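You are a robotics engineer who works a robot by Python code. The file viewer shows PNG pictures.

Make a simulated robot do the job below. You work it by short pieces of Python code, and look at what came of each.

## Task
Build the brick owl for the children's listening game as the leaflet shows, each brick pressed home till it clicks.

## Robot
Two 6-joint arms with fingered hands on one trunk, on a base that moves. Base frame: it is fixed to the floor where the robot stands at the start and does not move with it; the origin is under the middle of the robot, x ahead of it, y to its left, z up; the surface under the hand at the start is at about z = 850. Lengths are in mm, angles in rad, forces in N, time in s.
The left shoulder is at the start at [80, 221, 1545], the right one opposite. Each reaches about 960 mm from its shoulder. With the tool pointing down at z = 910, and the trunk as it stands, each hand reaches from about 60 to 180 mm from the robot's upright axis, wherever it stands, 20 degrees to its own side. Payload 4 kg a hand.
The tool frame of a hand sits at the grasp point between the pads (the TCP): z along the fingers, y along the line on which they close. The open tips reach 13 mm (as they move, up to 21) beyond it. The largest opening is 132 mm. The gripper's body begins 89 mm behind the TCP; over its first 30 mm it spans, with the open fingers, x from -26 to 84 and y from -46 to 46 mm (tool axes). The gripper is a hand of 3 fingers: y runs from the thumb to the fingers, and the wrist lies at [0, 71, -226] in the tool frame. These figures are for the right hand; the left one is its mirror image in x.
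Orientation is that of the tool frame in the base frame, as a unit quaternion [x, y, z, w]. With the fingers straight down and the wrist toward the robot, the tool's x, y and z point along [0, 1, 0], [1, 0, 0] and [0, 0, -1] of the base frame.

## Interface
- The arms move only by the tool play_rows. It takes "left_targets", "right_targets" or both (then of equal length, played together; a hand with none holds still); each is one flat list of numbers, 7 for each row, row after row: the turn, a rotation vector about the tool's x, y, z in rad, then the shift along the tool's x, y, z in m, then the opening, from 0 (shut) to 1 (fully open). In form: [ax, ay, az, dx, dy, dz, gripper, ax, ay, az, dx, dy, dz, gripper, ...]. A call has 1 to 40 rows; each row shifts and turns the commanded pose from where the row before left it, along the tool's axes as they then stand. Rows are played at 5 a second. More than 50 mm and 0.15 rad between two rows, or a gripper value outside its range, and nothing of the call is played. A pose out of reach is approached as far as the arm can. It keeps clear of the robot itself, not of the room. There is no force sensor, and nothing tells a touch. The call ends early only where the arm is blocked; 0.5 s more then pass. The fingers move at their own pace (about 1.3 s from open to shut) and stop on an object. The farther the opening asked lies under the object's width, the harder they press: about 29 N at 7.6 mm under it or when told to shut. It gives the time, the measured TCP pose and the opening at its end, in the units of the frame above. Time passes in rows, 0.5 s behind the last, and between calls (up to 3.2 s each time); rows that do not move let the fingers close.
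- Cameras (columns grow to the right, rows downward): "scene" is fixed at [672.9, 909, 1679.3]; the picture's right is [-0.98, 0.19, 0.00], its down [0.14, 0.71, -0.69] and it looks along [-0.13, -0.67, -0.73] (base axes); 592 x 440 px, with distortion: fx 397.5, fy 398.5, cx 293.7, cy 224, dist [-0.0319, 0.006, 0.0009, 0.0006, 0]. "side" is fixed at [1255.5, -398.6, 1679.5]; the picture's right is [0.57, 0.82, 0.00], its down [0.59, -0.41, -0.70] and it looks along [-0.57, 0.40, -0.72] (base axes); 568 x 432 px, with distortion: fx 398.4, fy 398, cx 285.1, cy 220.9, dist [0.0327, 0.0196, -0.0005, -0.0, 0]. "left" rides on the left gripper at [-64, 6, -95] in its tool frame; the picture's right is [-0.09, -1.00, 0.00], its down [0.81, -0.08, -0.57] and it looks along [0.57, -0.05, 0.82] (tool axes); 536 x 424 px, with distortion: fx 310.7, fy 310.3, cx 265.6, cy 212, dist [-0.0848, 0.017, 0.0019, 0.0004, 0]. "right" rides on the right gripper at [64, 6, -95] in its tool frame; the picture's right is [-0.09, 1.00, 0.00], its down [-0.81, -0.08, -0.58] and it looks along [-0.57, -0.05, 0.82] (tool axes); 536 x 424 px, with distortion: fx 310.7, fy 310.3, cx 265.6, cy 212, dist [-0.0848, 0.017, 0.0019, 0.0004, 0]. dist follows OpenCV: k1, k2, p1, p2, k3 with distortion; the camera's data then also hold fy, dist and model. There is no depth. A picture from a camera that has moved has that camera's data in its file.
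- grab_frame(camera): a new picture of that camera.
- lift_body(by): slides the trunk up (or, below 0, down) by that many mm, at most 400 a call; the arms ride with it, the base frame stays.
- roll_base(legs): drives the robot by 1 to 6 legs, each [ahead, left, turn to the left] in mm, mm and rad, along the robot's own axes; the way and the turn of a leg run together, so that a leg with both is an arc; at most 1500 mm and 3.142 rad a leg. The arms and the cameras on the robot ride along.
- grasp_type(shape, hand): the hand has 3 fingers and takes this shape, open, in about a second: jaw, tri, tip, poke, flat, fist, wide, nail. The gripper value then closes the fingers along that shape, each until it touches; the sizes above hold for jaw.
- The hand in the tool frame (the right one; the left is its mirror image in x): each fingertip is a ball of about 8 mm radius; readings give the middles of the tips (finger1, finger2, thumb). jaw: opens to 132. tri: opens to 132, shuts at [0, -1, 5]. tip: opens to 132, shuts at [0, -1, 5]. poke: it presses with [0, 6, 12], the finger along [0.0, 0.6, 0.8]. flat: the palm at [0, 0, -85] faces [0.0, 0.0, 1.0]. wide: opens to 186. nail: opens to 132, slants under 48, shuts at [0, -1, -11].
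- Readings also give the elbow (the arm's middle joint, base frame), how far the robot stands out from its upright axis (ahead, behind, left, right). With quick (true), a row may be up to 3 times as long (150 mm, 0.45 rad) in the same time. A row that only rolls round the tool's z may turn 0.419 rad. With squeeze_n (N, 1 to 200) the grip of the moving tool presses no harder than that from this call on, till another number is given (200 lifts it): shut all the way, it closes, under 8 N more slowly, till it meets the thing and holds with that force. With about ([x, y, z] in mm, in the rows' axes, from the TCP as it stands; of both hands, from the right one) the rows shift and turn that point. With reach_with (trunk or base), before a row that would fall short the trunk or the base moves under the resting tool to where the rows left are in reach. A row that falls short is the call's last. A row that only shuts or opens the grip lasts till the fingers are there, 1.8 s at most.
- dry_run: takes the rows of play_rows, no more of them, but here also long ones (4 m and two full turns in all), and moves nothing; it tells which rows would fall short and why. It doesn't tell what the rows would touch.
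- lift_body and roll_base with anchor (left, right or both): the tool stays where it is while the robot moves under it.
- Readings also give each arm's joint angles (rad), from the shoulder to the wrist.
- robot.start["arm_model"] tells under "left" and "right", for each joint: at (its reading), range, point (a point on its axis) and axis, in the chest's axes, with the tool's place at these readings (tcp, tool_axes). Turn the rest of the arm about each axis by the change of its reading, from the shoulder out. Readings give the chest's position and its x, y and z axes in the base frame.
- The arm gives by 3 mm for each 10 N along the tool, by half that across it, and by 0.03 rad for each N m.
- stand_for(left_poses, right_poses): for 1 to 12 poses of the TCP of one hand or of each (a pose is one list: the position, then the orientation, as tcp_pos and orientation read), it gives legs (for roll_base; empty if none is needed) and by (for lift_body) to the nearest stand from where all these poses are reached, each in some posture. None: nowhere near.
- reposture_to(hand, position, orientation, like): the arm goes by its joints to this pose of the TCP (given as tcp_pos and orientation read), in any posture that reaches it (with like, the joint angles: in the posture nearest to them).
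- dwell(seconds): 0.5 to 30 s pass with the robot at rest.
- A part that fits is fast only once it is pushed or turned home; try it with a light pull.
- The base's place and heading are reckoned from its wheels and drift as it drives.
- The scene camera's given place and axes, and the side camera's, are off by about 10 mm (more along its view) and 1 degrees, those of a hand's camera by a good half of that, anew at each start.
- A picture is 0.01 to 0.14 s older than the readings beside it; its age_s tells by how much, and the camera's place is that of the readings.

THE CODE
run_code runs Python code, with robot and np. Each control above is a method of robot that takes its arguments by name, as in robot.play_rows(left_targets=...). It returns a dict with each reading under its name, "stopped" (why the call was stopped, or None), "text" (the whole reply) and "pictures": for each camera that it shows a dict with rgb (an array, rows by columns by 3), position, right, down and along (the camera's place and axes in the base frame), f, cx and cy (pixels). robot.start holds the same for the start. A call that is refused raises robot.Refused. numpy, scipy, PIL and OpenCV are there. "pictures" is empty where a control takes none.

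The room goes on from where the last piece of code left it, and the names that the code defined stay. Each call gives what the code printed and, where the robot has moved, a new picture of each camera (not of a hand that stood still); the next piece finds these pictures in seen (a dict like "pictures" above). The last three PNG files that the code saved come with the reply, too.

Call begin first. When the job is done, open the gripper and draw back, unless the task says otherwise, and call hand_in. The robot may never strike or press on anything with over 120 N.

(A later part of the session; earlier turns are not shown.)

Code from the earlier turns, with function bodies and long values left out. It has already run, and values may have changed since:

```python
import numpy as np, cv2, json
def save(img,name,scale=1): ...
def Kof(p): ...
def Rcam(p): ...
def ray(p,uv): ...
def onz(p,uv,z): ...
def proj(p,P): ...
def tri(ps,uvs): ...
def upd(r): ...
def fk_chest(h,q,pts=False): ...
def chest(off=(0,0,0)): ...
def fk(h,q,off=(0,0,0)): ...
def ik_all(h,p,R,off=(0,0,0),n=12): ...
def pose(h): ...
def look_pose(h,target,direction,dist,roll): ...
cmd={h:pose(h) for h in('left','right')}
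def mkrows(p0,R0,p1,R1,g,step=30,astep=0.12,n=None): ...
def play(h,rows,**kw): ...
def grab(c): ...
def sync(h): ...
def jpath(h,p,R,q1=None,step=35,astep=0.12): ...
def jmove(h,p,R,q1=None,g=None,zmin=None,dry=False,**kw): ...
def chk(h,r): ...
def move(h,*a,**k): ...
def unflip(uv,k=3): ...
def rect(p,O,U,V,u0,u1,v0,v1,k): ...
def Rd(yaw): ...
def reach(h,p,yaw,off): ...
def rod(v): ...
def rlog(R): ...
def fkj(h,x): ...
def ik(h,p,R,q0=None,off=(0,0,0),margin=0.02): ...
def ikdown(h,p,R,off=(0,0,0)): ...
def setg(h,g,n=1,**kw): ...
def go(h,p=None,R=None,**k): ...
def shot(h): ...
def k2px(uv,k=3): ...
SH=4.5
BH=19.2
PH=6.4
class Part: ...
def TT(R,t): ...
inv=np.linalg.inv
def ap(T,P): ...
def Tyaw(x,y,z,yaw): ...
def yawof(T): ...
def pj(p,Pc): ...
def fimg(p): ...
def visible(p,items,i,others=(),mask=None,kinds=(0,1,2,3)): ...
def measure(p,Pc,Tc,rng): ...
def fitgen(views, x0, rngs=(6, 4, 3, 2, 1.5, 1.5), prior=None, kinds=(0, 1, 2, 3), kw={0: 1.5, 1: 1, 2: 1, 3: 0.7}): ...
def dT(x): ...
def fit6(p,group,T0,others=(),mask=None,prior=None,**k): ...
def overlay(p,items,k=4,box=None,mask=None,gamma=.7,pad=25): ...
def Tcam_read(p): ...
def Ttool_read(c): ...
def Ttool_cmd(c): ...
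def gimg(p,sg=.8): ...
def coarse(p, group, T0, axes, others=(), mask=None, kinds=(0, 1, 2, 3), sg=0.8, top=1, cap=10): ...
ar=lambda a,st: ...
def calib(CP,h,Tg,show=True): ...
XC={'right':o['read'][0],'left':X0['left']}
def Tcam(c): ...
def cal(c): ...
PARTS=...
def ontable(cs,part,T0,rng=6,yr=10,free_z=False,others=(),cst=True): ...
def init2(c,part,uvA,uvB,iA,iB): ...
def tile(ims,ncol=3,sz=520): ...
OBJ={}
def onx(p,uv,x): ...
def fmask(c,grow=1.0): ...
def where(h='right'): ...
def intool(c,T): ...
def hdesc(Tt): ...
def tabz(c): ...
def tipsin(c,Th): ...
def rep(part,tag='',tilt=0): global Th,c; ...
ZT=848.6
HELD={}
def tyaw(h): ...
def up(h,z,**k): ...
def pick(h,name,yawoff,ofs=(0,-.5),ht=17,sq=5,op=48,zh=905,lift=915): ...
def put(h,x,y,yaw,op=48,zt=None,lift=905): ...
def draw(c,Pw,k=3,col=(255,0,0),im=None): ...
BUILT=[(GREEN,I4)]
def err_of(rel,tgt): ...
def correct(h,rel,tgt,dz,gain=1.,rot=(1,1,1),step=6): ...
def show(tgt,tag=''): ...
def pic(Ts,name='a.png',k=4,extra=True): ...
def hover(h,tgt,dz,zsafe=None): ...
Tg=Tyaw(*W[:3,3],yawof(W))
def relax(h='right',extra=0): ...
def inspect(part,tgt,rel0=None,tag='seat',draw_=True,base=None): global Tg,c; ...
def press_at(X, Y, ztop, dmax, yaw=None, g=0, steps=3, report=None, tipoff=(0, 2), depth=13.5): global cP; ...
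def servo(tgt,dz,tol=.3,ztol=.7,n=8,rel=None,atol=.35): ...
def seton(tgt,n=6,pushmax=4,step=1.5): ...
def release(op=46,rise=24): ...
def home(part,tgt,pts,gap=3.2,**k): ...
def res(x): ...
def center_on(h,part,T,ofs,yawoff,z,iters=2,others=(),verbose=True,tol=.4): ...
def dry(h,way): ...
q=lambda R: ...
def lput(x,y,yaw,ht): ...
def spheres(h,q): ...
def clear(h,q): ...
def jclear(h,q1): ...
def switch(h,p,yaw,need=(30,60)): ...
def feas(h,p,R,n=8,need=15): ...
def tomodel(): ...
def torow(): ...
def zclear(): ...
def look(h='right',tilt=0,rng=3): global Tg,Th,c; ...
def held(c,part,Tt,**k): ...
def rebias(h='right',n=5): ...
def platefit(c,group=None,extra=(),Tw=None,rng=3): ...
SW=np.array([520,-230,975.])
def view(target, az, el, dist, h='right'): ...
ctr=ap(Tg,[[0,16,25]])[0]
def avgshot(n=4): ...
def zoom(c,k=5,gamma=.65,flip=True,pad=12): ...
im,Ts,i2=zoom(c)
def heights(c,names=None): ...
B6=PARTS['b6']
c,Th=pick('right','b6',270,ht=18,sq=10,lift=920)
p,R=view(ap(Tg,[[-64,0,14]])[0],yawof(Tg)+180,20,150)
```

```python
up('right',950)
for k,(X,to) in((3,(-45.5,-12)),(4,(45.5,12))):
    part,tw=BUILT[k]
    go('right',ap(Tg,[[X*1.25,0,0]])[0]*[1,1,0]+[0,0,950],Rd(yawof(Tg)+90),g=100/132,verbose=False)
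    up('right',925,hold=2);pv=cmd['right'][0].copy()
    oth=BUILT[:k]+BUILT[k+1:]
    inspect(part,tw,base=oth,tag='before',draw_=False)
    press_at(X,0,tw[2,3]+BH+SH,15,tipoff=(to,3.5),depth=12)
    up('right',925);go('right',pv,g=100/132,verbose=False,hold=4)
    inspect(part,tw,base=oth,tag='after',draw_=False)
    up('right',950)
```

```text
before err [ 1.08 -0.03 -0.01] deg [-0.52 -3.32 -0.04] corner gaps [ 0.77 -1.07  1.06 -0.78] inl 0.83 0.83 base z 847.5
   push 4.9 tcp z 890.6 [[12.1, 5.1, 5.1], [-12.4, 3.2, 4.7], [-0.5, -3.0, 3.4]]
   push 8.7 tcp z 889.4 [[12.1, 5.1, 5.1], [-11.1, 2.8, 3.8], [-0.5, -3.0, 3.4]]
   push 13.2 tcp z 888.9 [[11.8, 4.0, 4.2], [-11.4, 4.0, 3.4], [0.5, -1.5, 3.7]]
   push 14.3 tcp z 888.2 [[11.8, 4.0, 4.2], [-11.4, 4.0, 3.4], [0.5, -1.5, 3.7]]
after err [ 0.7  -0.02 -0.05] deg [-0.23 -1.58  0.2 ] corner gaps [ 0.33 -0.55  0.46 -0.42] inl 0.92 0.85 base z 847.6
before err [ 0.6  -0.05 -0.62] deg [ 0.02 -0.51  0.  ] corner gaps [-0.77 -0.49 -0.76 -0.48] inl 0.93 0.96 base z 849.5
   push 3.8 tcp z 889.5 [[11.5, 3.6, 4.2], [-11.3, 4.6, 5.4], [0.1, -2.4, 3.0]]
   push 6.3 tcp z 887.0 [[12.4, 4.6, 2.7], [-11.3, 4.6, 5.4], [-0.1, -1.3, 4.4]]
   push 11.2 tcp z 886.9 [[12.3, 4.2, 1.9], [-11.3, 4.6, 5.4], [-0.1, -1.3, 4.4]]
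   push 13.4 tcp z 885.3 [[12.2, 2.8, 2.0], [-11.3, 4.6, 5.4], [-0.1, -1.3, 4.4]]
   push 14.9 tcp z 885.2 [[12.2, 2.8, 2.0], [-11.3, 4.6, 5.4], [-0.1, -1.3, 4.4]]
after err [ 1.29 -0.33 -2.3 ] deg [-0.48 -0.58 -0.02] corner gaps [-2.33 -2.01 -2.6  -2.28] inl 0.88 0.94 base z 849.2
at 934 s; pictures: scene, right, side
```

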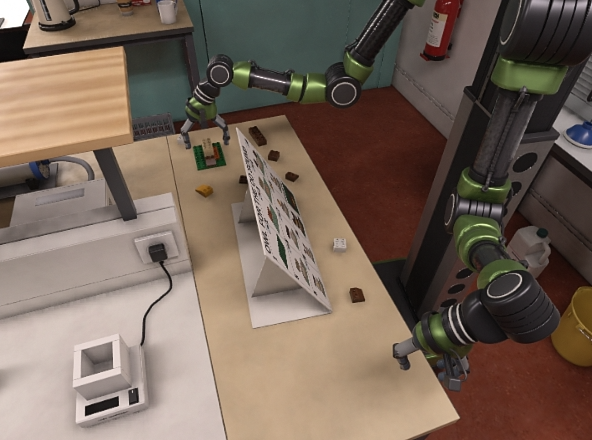

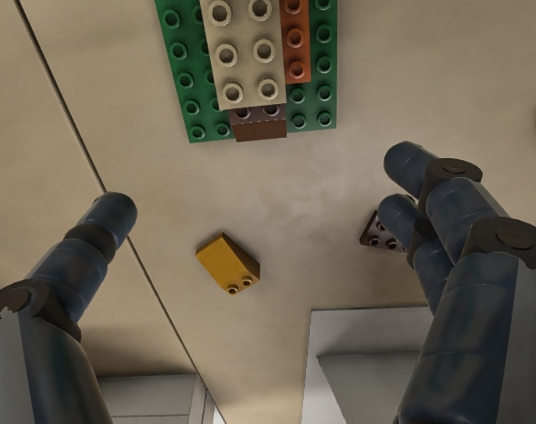

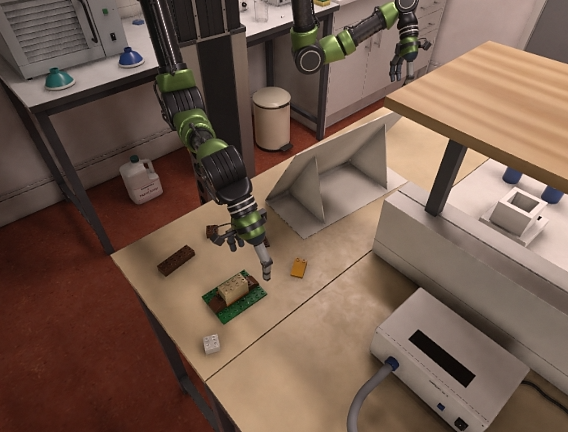

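```python
import inspect as _insp
import types
names=[k for k,v in globals().items() if isinstance(v,types.FunctionType)]
print(names)
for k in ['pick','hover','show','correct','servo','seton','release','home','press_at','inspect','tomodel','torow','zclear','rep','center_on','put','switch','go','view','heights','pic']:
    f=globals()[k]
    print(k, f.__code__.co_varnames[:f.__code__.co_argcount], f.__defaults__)
print({k:(np.round(v[1][:3,3],1),round(yawof(v[1]),1)) for k,v in OBJ.items()})
print(Tg)
for cam in ['scene','side','right']:
    r=robot.grab_frame(camera=cam)
    from PIL import Image
    Image.fromarray(r['pictures'][cam]['rgb']).resize((1184,880)).save(f'now_{cam}.png')
```

```text
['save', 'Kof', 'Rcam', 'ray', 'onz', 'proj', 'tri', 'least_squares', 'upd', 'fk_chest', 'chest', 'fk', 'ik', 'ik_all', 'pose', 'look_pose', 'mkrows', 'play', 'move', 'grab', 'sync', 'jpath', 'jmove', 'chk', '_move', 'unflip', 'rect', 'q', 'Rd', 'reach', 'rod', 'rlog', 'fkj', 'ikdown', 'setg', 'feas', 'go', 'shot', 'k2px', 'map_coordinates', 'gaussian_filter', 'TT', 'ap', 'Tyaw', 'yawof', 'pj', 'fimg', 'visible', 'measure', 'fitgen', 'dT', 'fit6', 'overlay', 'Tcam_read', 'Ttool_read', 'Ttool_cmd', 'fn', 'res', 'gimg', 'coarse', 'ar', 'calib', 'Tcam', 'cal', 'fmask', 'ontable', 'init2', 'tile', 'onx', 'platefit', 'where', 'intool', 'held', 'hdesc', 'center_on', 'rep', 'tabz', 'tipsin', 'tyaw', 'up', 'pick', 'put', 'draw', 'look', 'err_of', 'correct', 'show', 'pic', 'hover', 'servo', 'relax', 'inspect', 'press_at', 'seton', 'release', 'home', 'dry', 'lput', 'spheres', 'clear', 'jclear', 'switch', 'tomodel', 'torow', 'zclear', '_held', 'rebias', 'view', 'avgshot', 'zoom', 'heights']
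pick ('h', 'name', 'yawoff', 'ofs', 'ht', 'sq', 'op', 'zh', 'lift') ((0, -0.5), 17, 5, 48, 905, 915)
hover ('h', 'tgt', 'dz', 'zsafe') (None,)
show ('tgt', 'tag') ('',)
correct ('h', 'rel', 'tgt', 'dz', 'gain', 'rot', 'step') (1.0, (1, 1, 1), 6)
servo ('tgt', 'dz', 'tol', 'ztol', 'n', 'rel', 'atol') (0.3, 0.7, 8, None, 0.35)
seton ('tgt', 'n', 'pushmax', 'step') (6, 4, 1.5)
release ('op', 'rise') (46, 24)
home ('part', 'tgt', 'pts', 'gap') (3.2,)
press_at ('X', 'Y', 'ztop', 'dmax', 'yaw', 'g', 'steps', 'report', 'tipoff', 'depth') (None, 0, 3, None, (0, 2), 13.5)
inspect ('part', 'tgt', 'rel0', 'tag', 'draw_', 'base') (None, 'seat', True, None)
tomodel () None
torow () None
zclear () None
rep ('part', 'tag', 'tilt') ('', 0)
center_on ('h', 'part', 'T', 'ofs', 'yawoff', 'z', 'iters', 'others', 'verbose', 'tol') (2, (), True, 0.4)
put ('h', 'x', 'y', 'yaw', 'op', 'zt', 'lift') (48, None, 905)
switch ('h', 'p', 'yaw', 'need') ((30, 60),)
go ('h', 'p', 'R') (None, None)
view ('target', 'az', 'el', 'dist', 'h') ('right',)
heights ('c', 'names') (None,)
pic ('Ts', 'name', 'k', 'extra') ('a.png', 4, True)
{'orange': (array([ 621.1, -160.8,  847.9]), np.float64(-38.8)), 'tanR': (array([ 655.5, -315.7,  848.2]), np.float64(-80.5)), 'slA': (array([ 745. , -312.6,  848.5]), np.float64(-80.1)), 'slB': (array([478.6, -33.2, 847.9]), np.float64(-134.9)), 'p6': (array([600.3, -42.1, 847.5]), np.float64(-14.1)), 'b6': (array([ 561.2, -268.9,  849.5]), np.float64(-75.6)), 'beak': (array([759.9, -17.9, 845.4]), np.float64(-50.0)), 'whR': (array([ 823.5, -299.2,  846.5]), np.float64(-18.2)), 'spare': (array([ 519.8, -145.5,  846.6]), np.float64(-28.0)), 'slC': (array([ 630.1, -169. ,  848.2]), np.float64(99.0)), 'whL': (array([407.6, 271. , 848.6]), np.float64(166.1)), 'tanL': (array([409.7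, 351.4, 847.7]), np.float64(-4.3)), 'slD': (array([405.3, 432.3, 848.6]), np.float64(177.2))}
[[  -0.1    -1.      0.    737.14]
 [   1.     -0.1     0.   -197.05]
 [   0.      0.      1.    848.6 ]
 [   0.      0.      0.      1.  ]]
at 934 s; pictures: now_scene.png, now_side.png, now_right.png
```

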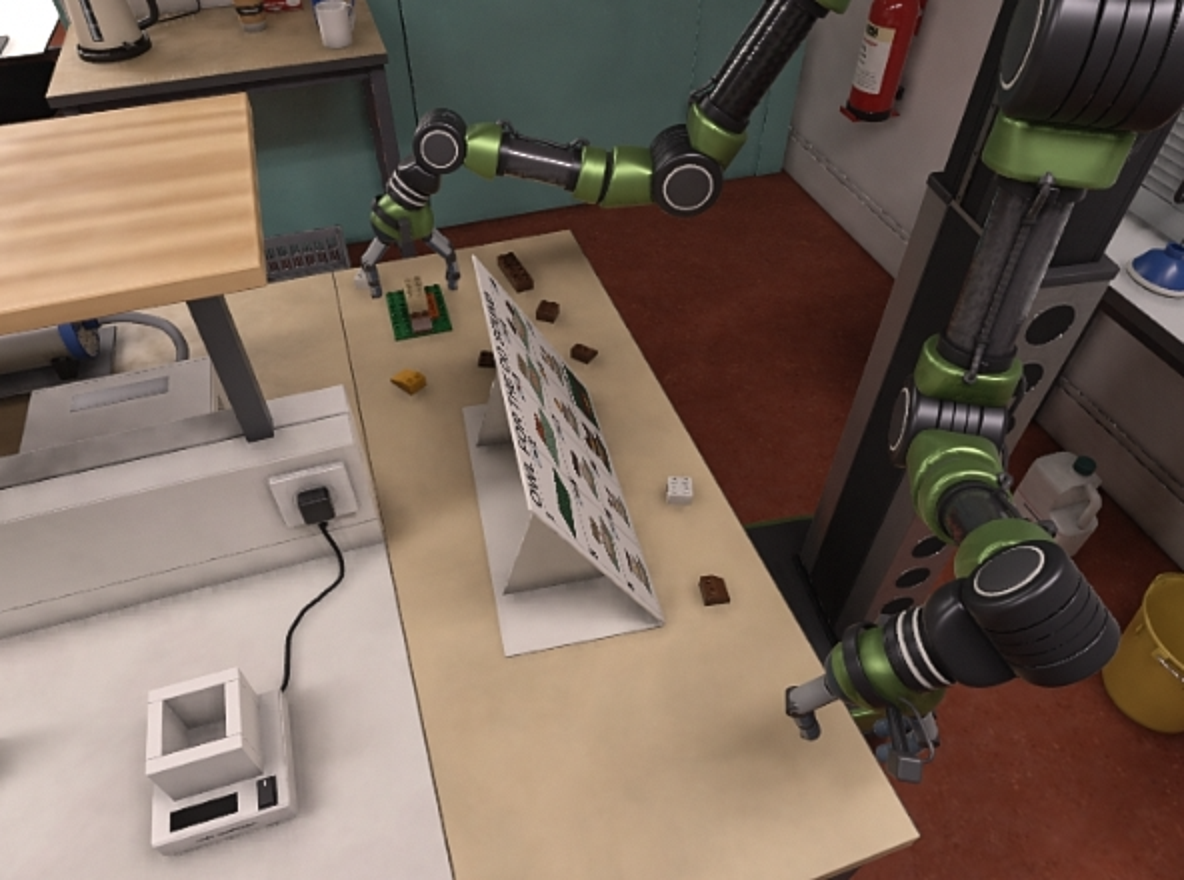

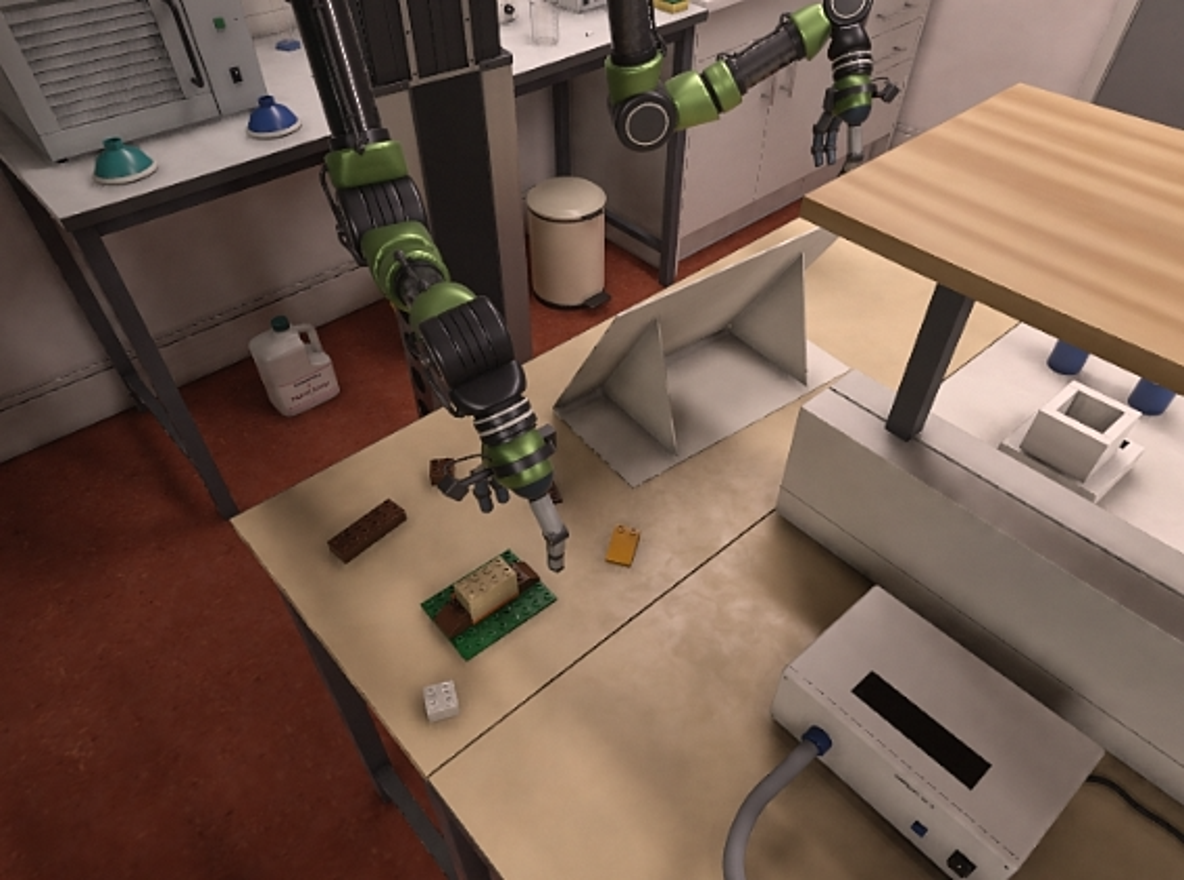

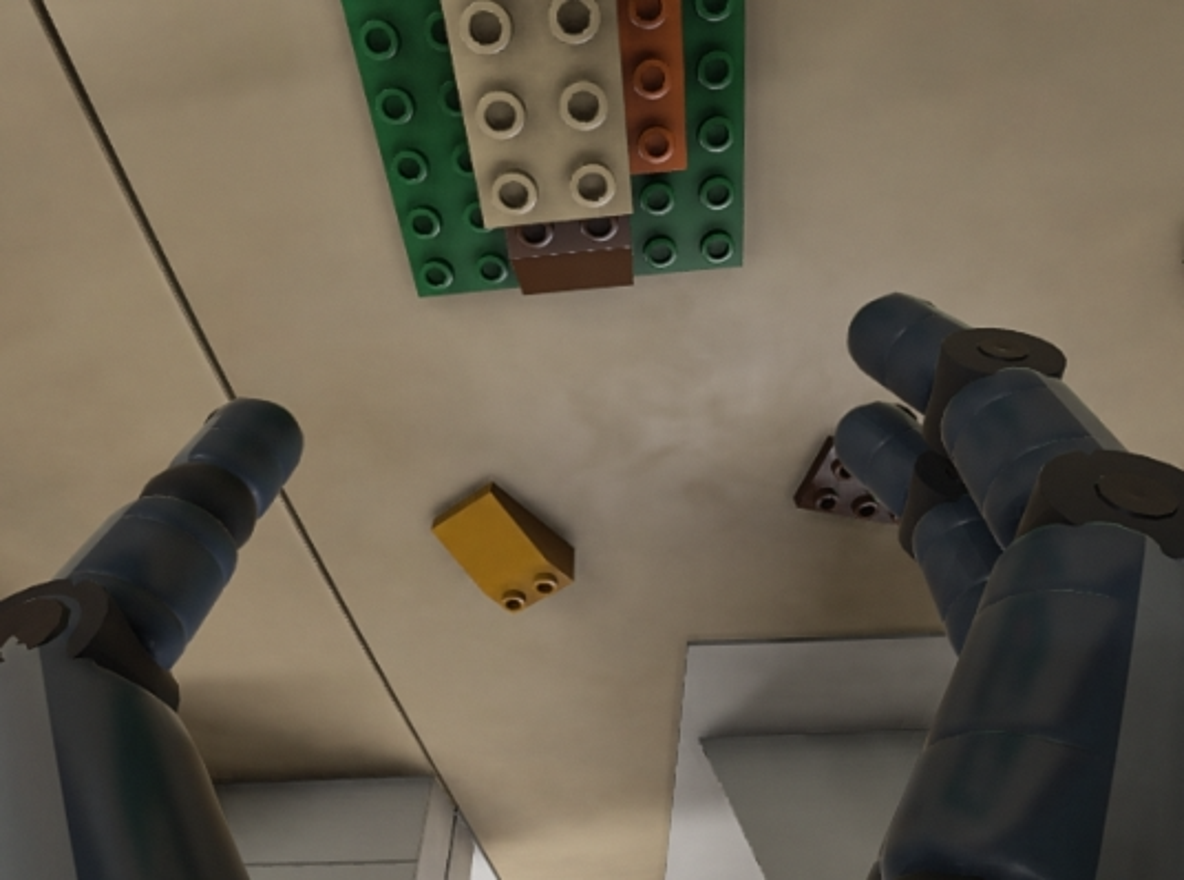

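```python
import io
print(PARTS.keys() if isinstance(PARTS,dict) else PARTS)
print({k:(v[0].h, np.ptp(v[0].V,axis=0)) for k,v in OBJ.items()})
```

```text
dict_keys(['orange', 'tan', 'b6', 'p6', 'b22', 'slope', 'beak'])
{'orange': (6.4, array([63.8, 47.8,  6.4])), 'tanR': (19.2, array([63.8, 31.8, 19.2])), 'slA': (19.2, array([31.8, 31.8, 19.2])), 'slB': (19.2, array([31.8, 31.8, 19.2])), 'p6': (6.4, array([95.8, 31.8,  6.4])), 'b6': (19.2, array([95.8, 31.8, 19.2])), 'beak': (19.2, array([47.8, 31.8, 19.2])), 'whR': (19.2, array([31.8, 31.8, 19.2])), 'spare': (19.2, array([31.8, 31.8, 19.2])), 'slC': (19.2, array([31.8, 31.8, 19.2])), 'whL': (19.2, array([31.8, 31.8, 19.2])), 'tanL': (19.2, array([63.8, 31.8, 19.2])), 'slD': (19.2, array([31.8, 31.8, 19.2]))}
at 934 s; pictures: none, as the robot has not moved
```

```python
go('right',SW,Rd(215),verbose=False,step=25)
switch('right',SW,105)
p,R=view(ap(Tg,[[0,16,25]])[0],yawof(Tg)+90,18,160)
print(p,R)
bk=-Tg[:3,1]*-1
go('right',p+Tg[:3,1]*20+[0,0,30],R,g=1,verbose=False,step=20)
go('right',p,R,hold=2,step=10)
c=avgshot();im,Ts,i2=zoom(c,k=6);save(im,'a.png');print(i2);heights(c)
```

```text
switch [ 0.28 -0.01  0.    2.02 -0.59 -1.6  -2.25] clear [180.59  99.4 ]
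right at [ 519.5 -227.4  975.7] err [-0.5  2.6  0.7] rot err [-0.0042, 0.0015, -0.0071] t 946.0
[ 682.5  -212.12  884.35] [[-0.79 -0.1   0.6 ]
 [-0.08  1.    0.06]
 [-0.6   0.   -0.8 ]]
right at [ 683.9 -211.1  885.9] err [1.4  1.02 1.55] rot err [-0.0086, 0.0056, -0.0052] w 131.6 t 949.3
{'n': 1471, 'inl': 0.74, 'med': 0.4, 'w': 0.97}
dz [0.3  0.22 0.64 0.7  0.41] tilt [ 0.06  0.13  0.46 -0.82  0.02] {'n': 972, 'inl': 0.84, 'med': 0.29, 'w': 0.66}
at 949 s; pictures: scene, right, side, a.png
```

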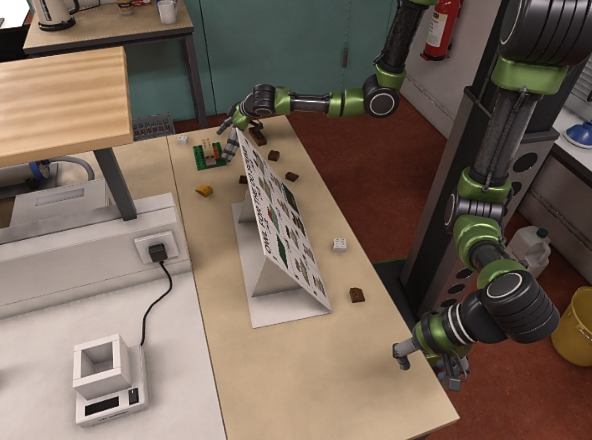

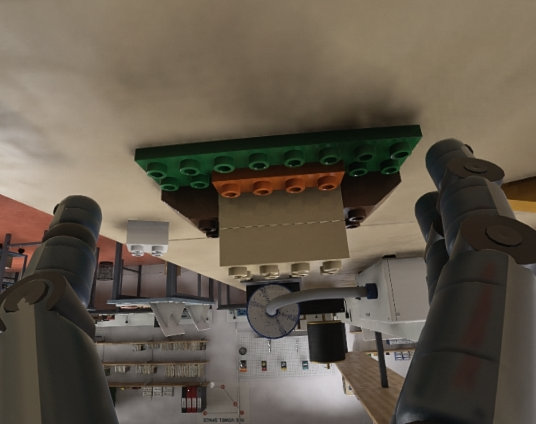

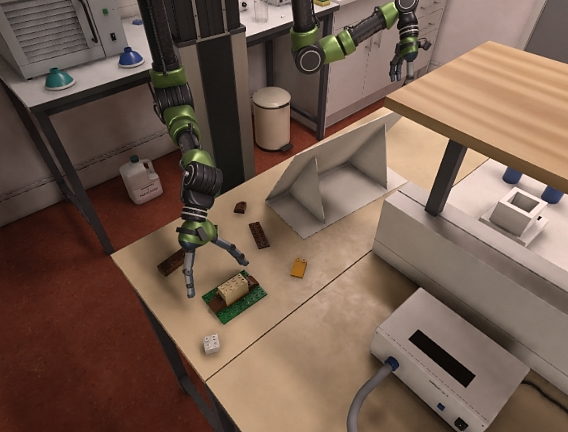

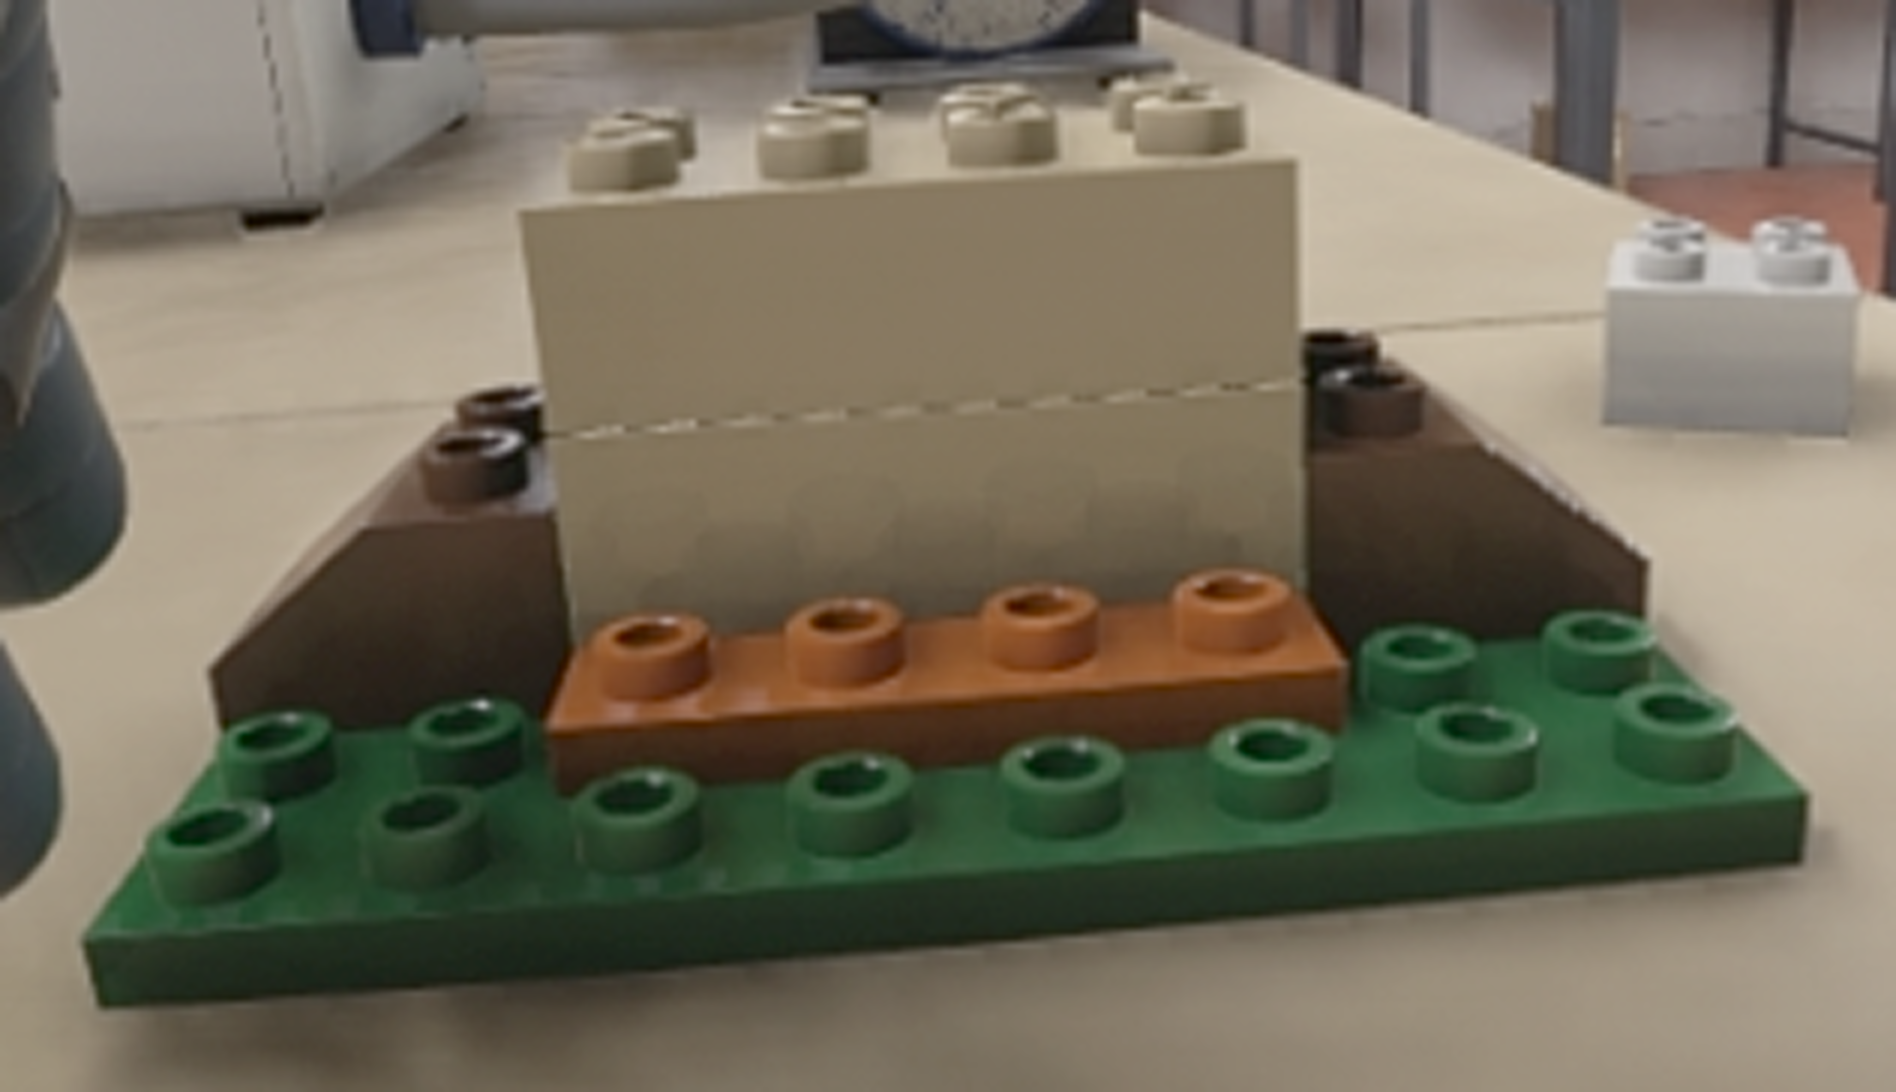

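```python
c=avgshot(8)
Ts,i2=platefit(c,BUILT)
def crop(c,P,half,k=12,gamma=.45):
    u,v=pj(c,ap(Ts,[P]))[0];u=int(u);v=int(v)
    im=c['rgb'][v-half[1]:v+half[1],u-half[0]:u+half[0]]
    im=(255*np.clip(im/255.*1.6,0,1)**gamma).astype(np.uint8)
    return cv2.resize(im,None,fx=k,fy=k,interpolation=cv2.INTER_CUBIC)[::-1,::-1]
save(np.hstack([crop(c,[48,16,15],(42,36),k=10),crop(c,[-48,16,15],(42,36),k=10)]),'a.png')
save(overlay(c,[(a,Ts@b) for a,b in BUILT],k=6,mask=fmask(c)),'b.png')
```

```text
at 949 s; pictures: a.png
```

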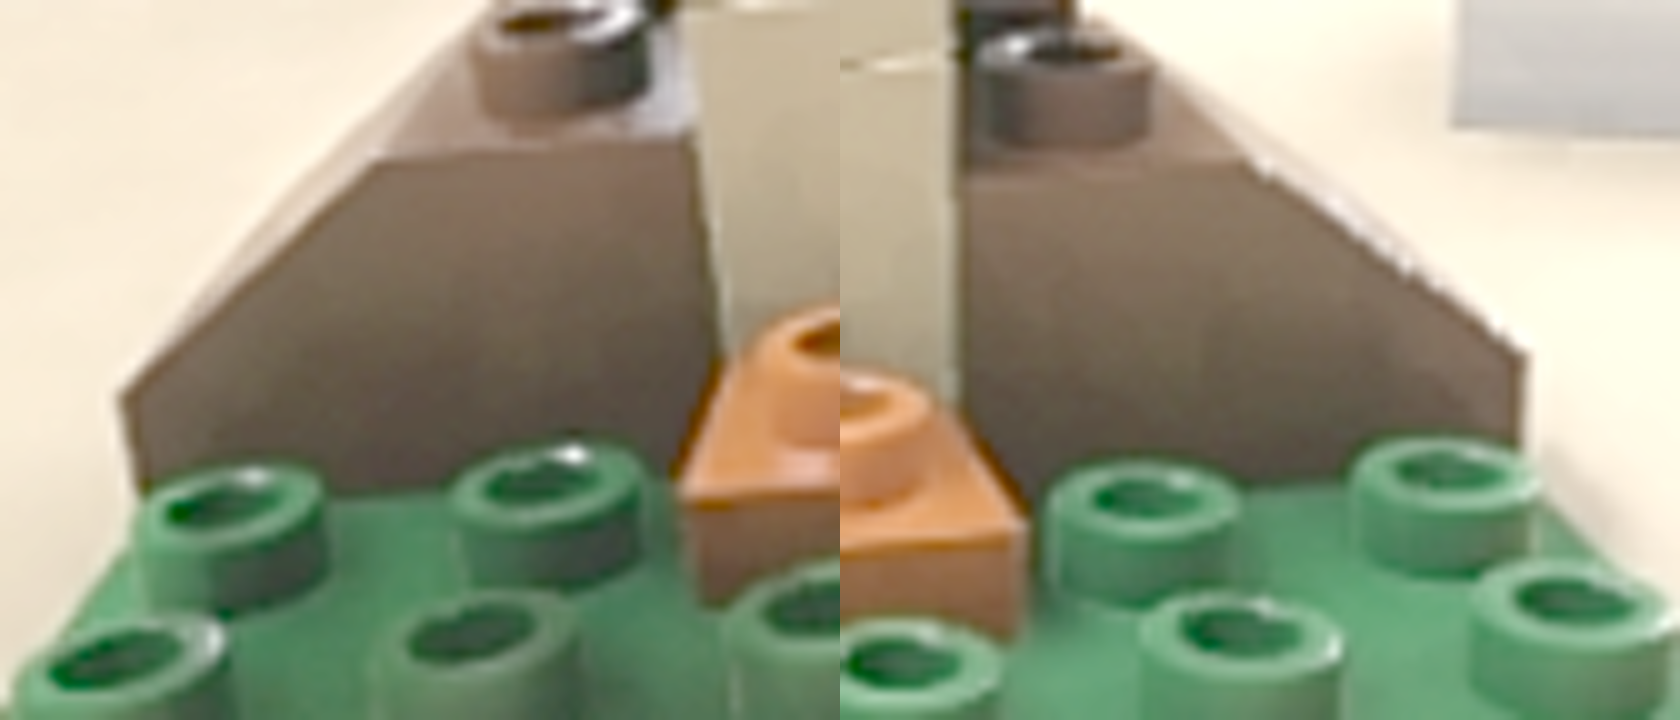

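```python
go('right',p+Tg[:3,1]*25+[0,0,45],R,verbose=False,step=15)
go('right',SW,Rd(110),g=48/132,verbose=False,step=25)
switch('right',SW,205)
rebias()
PINZ=None
c,Th=pick('right','b6',270,ofs=(0,-.5),ht=18,sq=10,lift=925)
save(overlay(c,[(B6,inv(XC['right'])@Th)],k=3,mask=fmask(c)),'a.png')
```

```text
switch [ 0.58 -0.01  0.    2.02  0.58 -1.59  2.26] clear [188.47  99.4 ]
right at [ 522.  -230.4  973.4] err [ 2.  -0.4 -1.6] rot err [-0.0017, 0.0011, -0.0088] t 962.2
bias [1.86 0.88 0.38]
before grip pos [-0.57  0.18 17.87] tilt(x,y) [-0.01 -0.  ] yaw -0.12
held pos [-0.96 -0.4  17.66] tilt(x,y) [1.11 0.78] yaw -1.25 {'n': 505, 'inl': 0.85, 'med': 0.3, 'w': 1.02} w 29.7
lifted pos [-0.94 -0.43 17.63] tilt(x,y) [1.11 0.84] yaw -1.22 {'n': 505, 'inl': 0.9, 'med': 0.26, 'w': 1.08} w 29.7
at 973 s; pictures: scene, right, side, a.png
```

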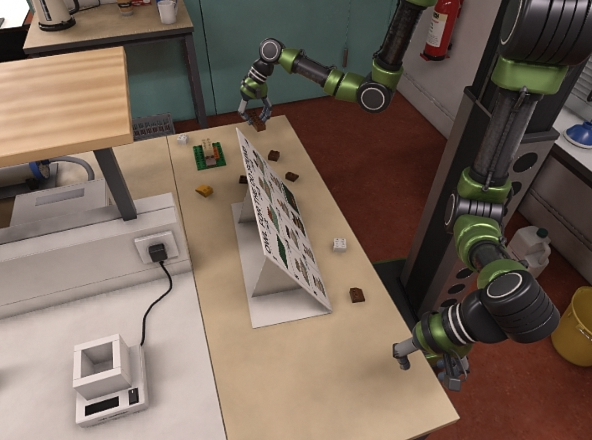

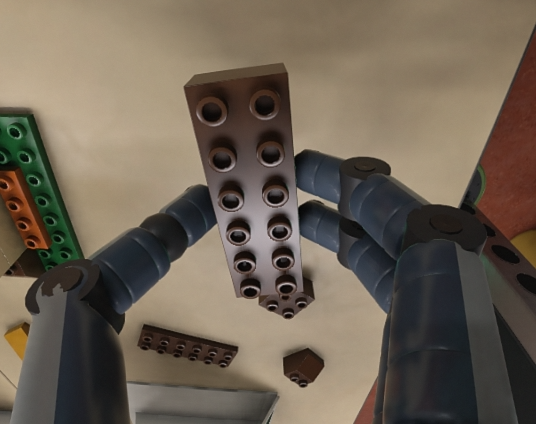

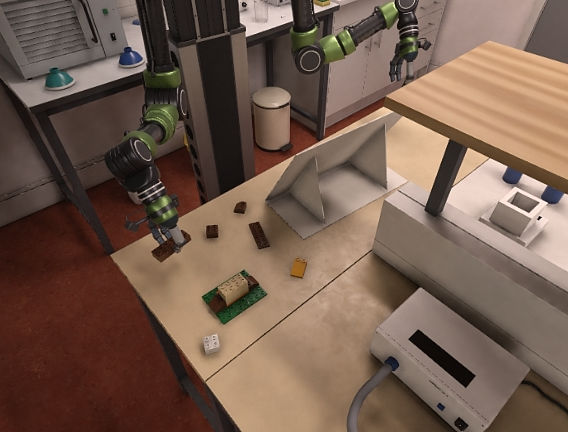

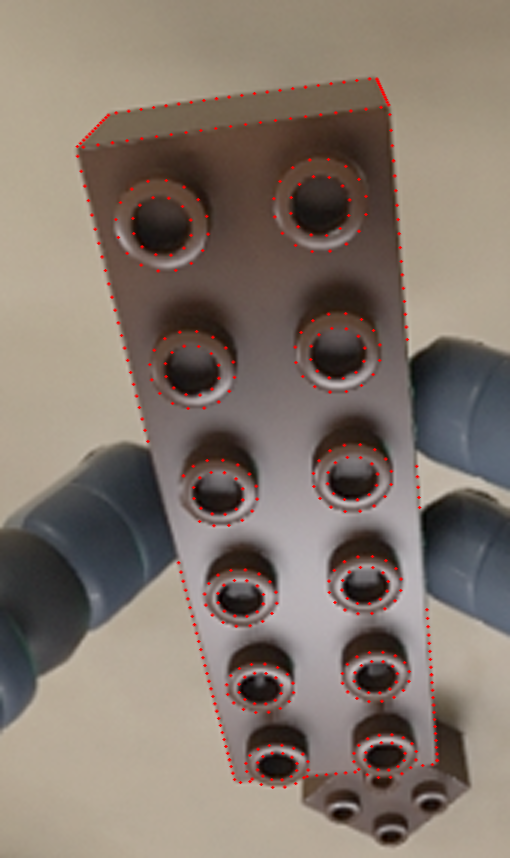

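```python
tgt=Tyaw(0,0,2*PH+2*BH,180)
aim=Tyaw(0.3,-.15,2*PH+2*BH,180)
hover('right',tgt,18,zsafe=zclear()+3)
rel,Ts=show(tgt);correct('right',rel,aim,11,rot=(1,.7,1));rel,Ts=show(tgt)
pic(Ts)
```

```text
err [-1.69  0.11 18.5 ] deg [-1.14 -0.44  0.05] inl 0.92 0.86 n 858 w 29.7 inhand [-0.67 -0.36 17.46] push 0.1
 err [ 0.1   0.41 10.77] deg [ 0.12 -0.32 -0.39] inl 0.91 0.87 n 851 w 29.7 inhand [-0.71 -0.36 17.45] push 0.1
at 978 s; pictures: scene, right, side, a.png
```

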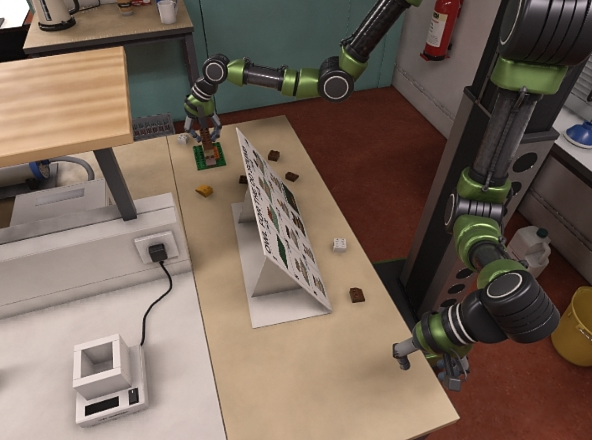

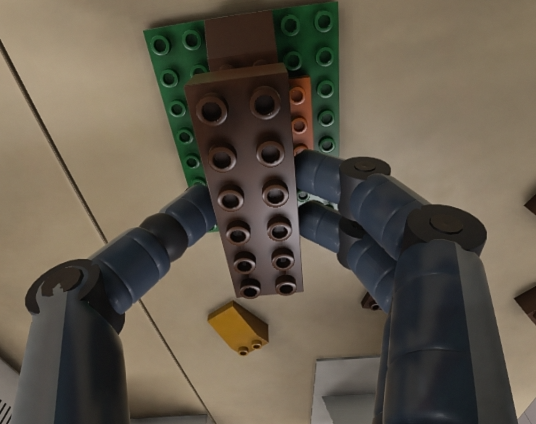

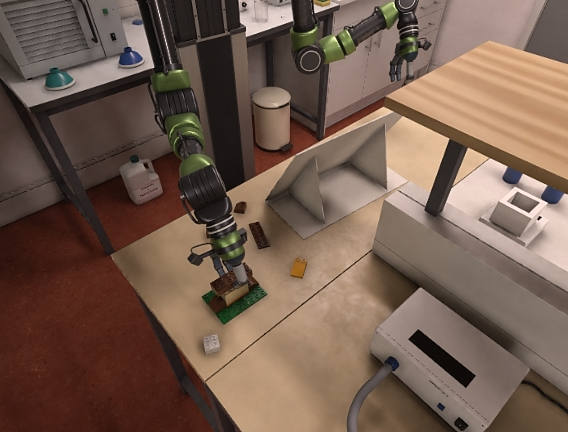

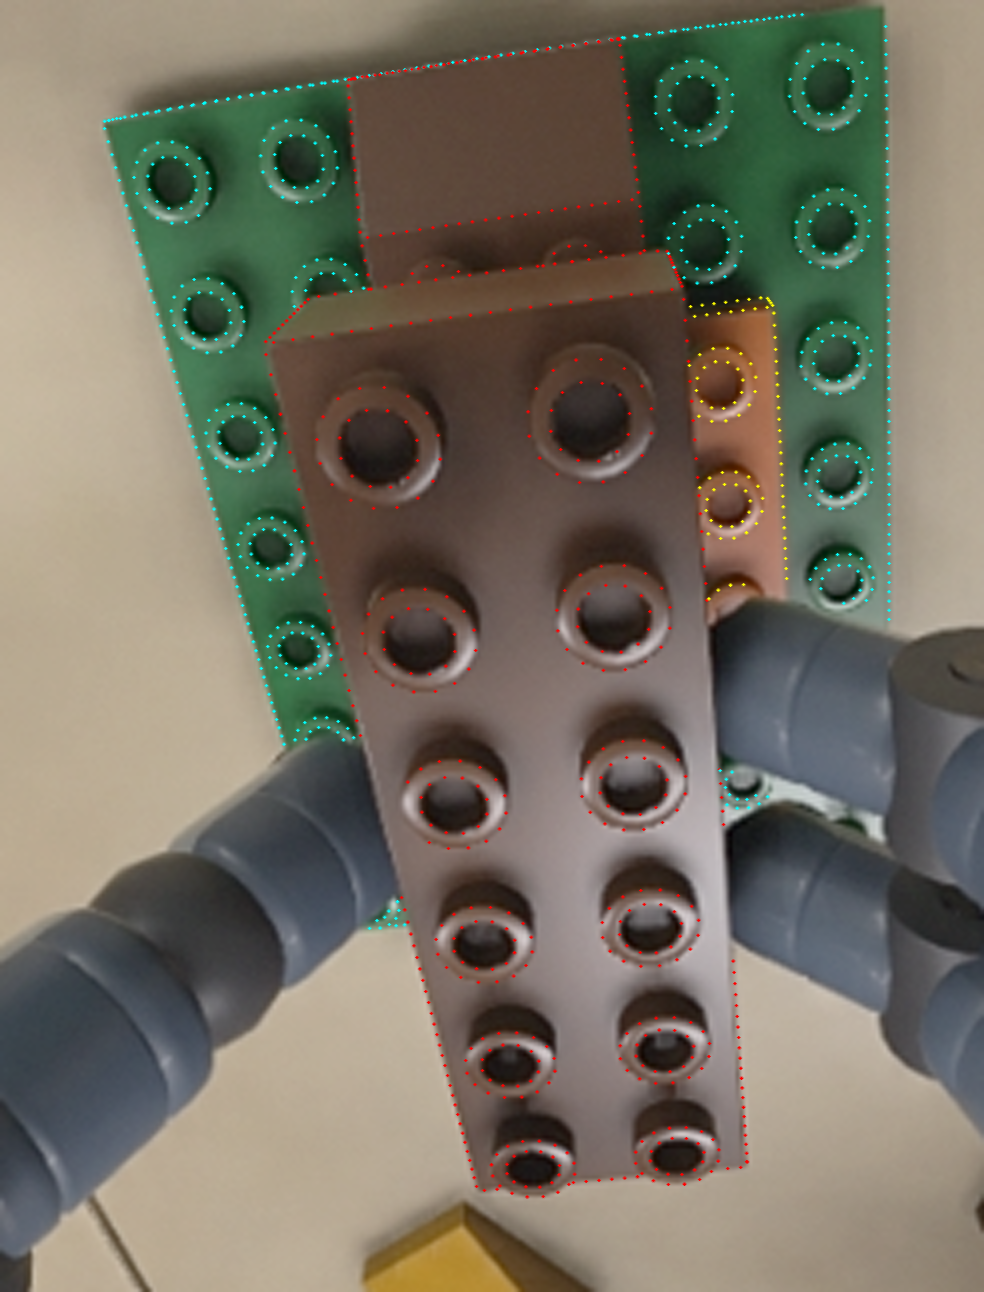

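```python
aim=Tyaw(0.5,-.15,2*PH+2*BH,180)
rel,Ts=servo(aim,6.3,rel=rel)
rel,Ts=seton(tgt,pushmax=3.5,n=6)
pic(Ts,k=3)
```

```text
servo err [ 0.03 -0.64  6.02] deg [ 1.76 -0.95  0.01] inl 0.91 0.87 n 843 w 29.3 inhand [-0.86 -0.39 17.55] push 1.2
servo err [0.12 0.54 6.  ] deg [ 1.57 -0.95 -0.  ] inl 0.9 0.88 n 841 w 29.3 inhand [-0.91 -0.42 17.61] push 0.1
servo err [0.33 0.59 6.08] deg [ 1.65 -0.97 -0.03] inl 0.89 0.9 n 841 w 29.3 inhand [-0.88 -0.43 17.58] push 0.1
servo err [0.33 0.61 6.1 ] deg [ 1.59 -0.99 -0.04] inl 0.89 0.9 n 840 w 29.3 inhand [-0.89 -0.44 17.59] push 0.1
servo err [-0.34 -0.08  6.33] deg [ 1.7  -1.01 -0.  ] inl 0.9 0.89 n 843 w 29.3 inhand [-0.88 -0.41 17.57] push 1.0
servo err [-0.41 -0.82  6.57] deg [ 1.58 -0.85 -0.03] inl 0.91 0.86 n 870 w 29.3 inhand [-0.87 -0.41 17.57] push 0.2
servo err [ 0.06 -0.37  6.85] deg [ 1.76 -1.01 -0.01] inl 0.92 0.88 n 847 w 29.3 inhand [-0.88 -0.39 17.57] push 1.5
servo err [ 0.28 -0.17  6.65] deg [ 1.69 -1.09 -0.  ] inl 0.9 0.91 n 851 w 29.3 inhand [-0.88 -0.4  17.57] push 1.4
set err [ 0.74 -0.31  5.5 ] deg [ 1.72 -1.1  -0.03] inl 0.9 0.9 n 847 w 29.2 inhand [-0.88 -0.4  17.58] push 0.7
set err [ 0.32 -0.07  3.88] deg [-0.28 -0.38  0.11] inl 0.89 0.85 n 841 w 27.9 inhand [-0.84 -0.35 17.97] push 0.6
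set err [ 0.35 -0.02  3.44] deg [-0.42 -0.14  0.09] inl 0.91 0.85 n 838 w 28.0 inhand [-0.84 -0.26 17.55] push 2.3
set err [0.34 0.01 3.36] deg [-0.43 -0.21  0.09] inl 0.91 0.87 n 833 w 28.1 inhand [-0.86 -0.22 17.37] push 3.5
at 985 s; pictures: scene, right, side, a.png
```

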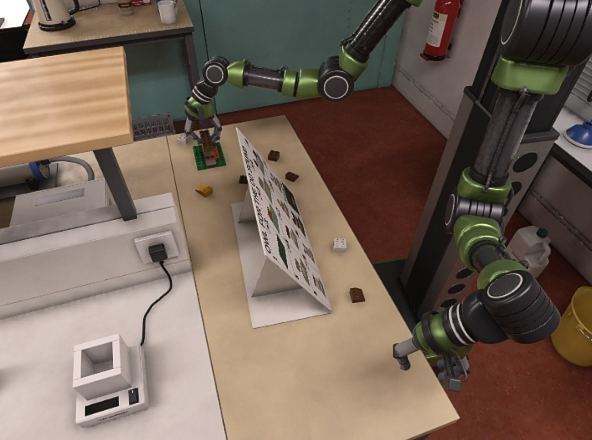

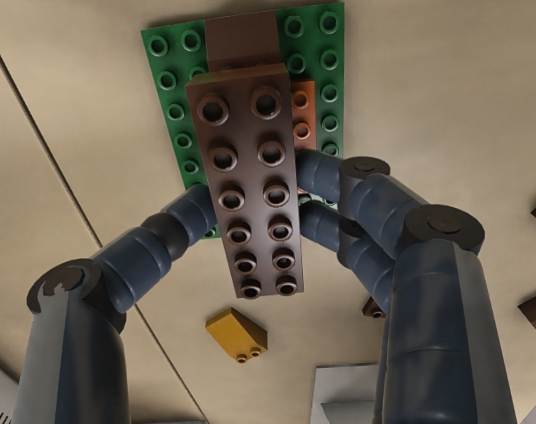

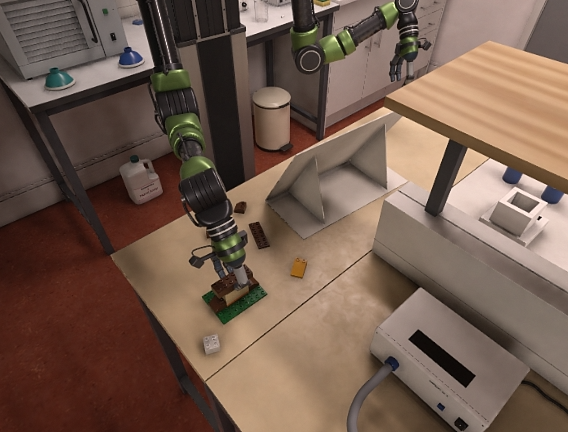

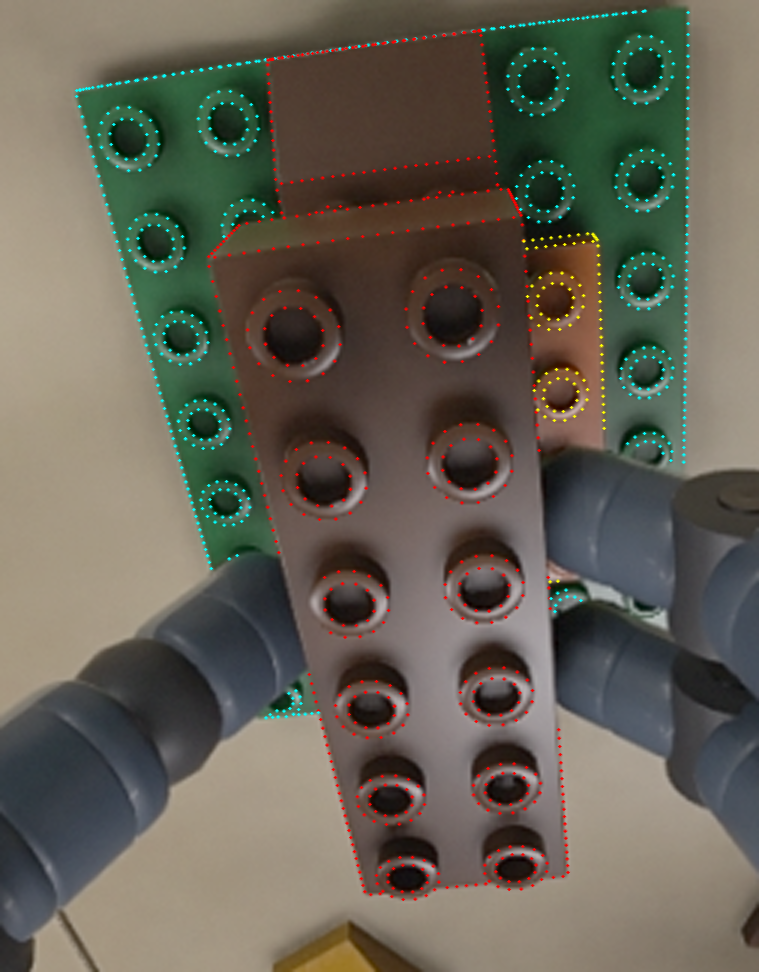

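```python
release(rise=28)
rel=home(B6,tgt,[(0,2.5,19)],gap=3.3)
```

```text
push 4.4 tcp z 939.7 [[12.0, 2.2, 3.9], [-11.7, 3.5, 4.3], [0.1, -2.6, 2.4]]
   push 8.3 tcp z 938.6 [[12.0, 2.2, 3.9], [-11.2, 3.3, 2.7], [0.1, -2.6, 2.4]]
   push 10.1 tcp z 935.4 [[11.6, 1.0, 3.4], [-12.3, 1.5, 3.5], [0.1, -2.6, 2.4]]
   push 14.5 tcp z 934.8 [[11.6, 1.0, 3.4], [-12.3, 1.5, 3.5], [0.1, -1.7, 0.3]]
   push 18.4 tcp z 934.2 [[12.4, 2.2, 2.2], [-12.6, 2.7, 3.3], [0.5, -1.5, 0.4]]
seat err [ 0.32 -0.29 -0.06] deg [ 0.71 -0.38  0.03] corner gaps [ 0.46 -0.18  0.06 -0.58] inl 0.87 0.9 base z 848.6
at 1005 s; pictures: scene, right, side, a.png
```

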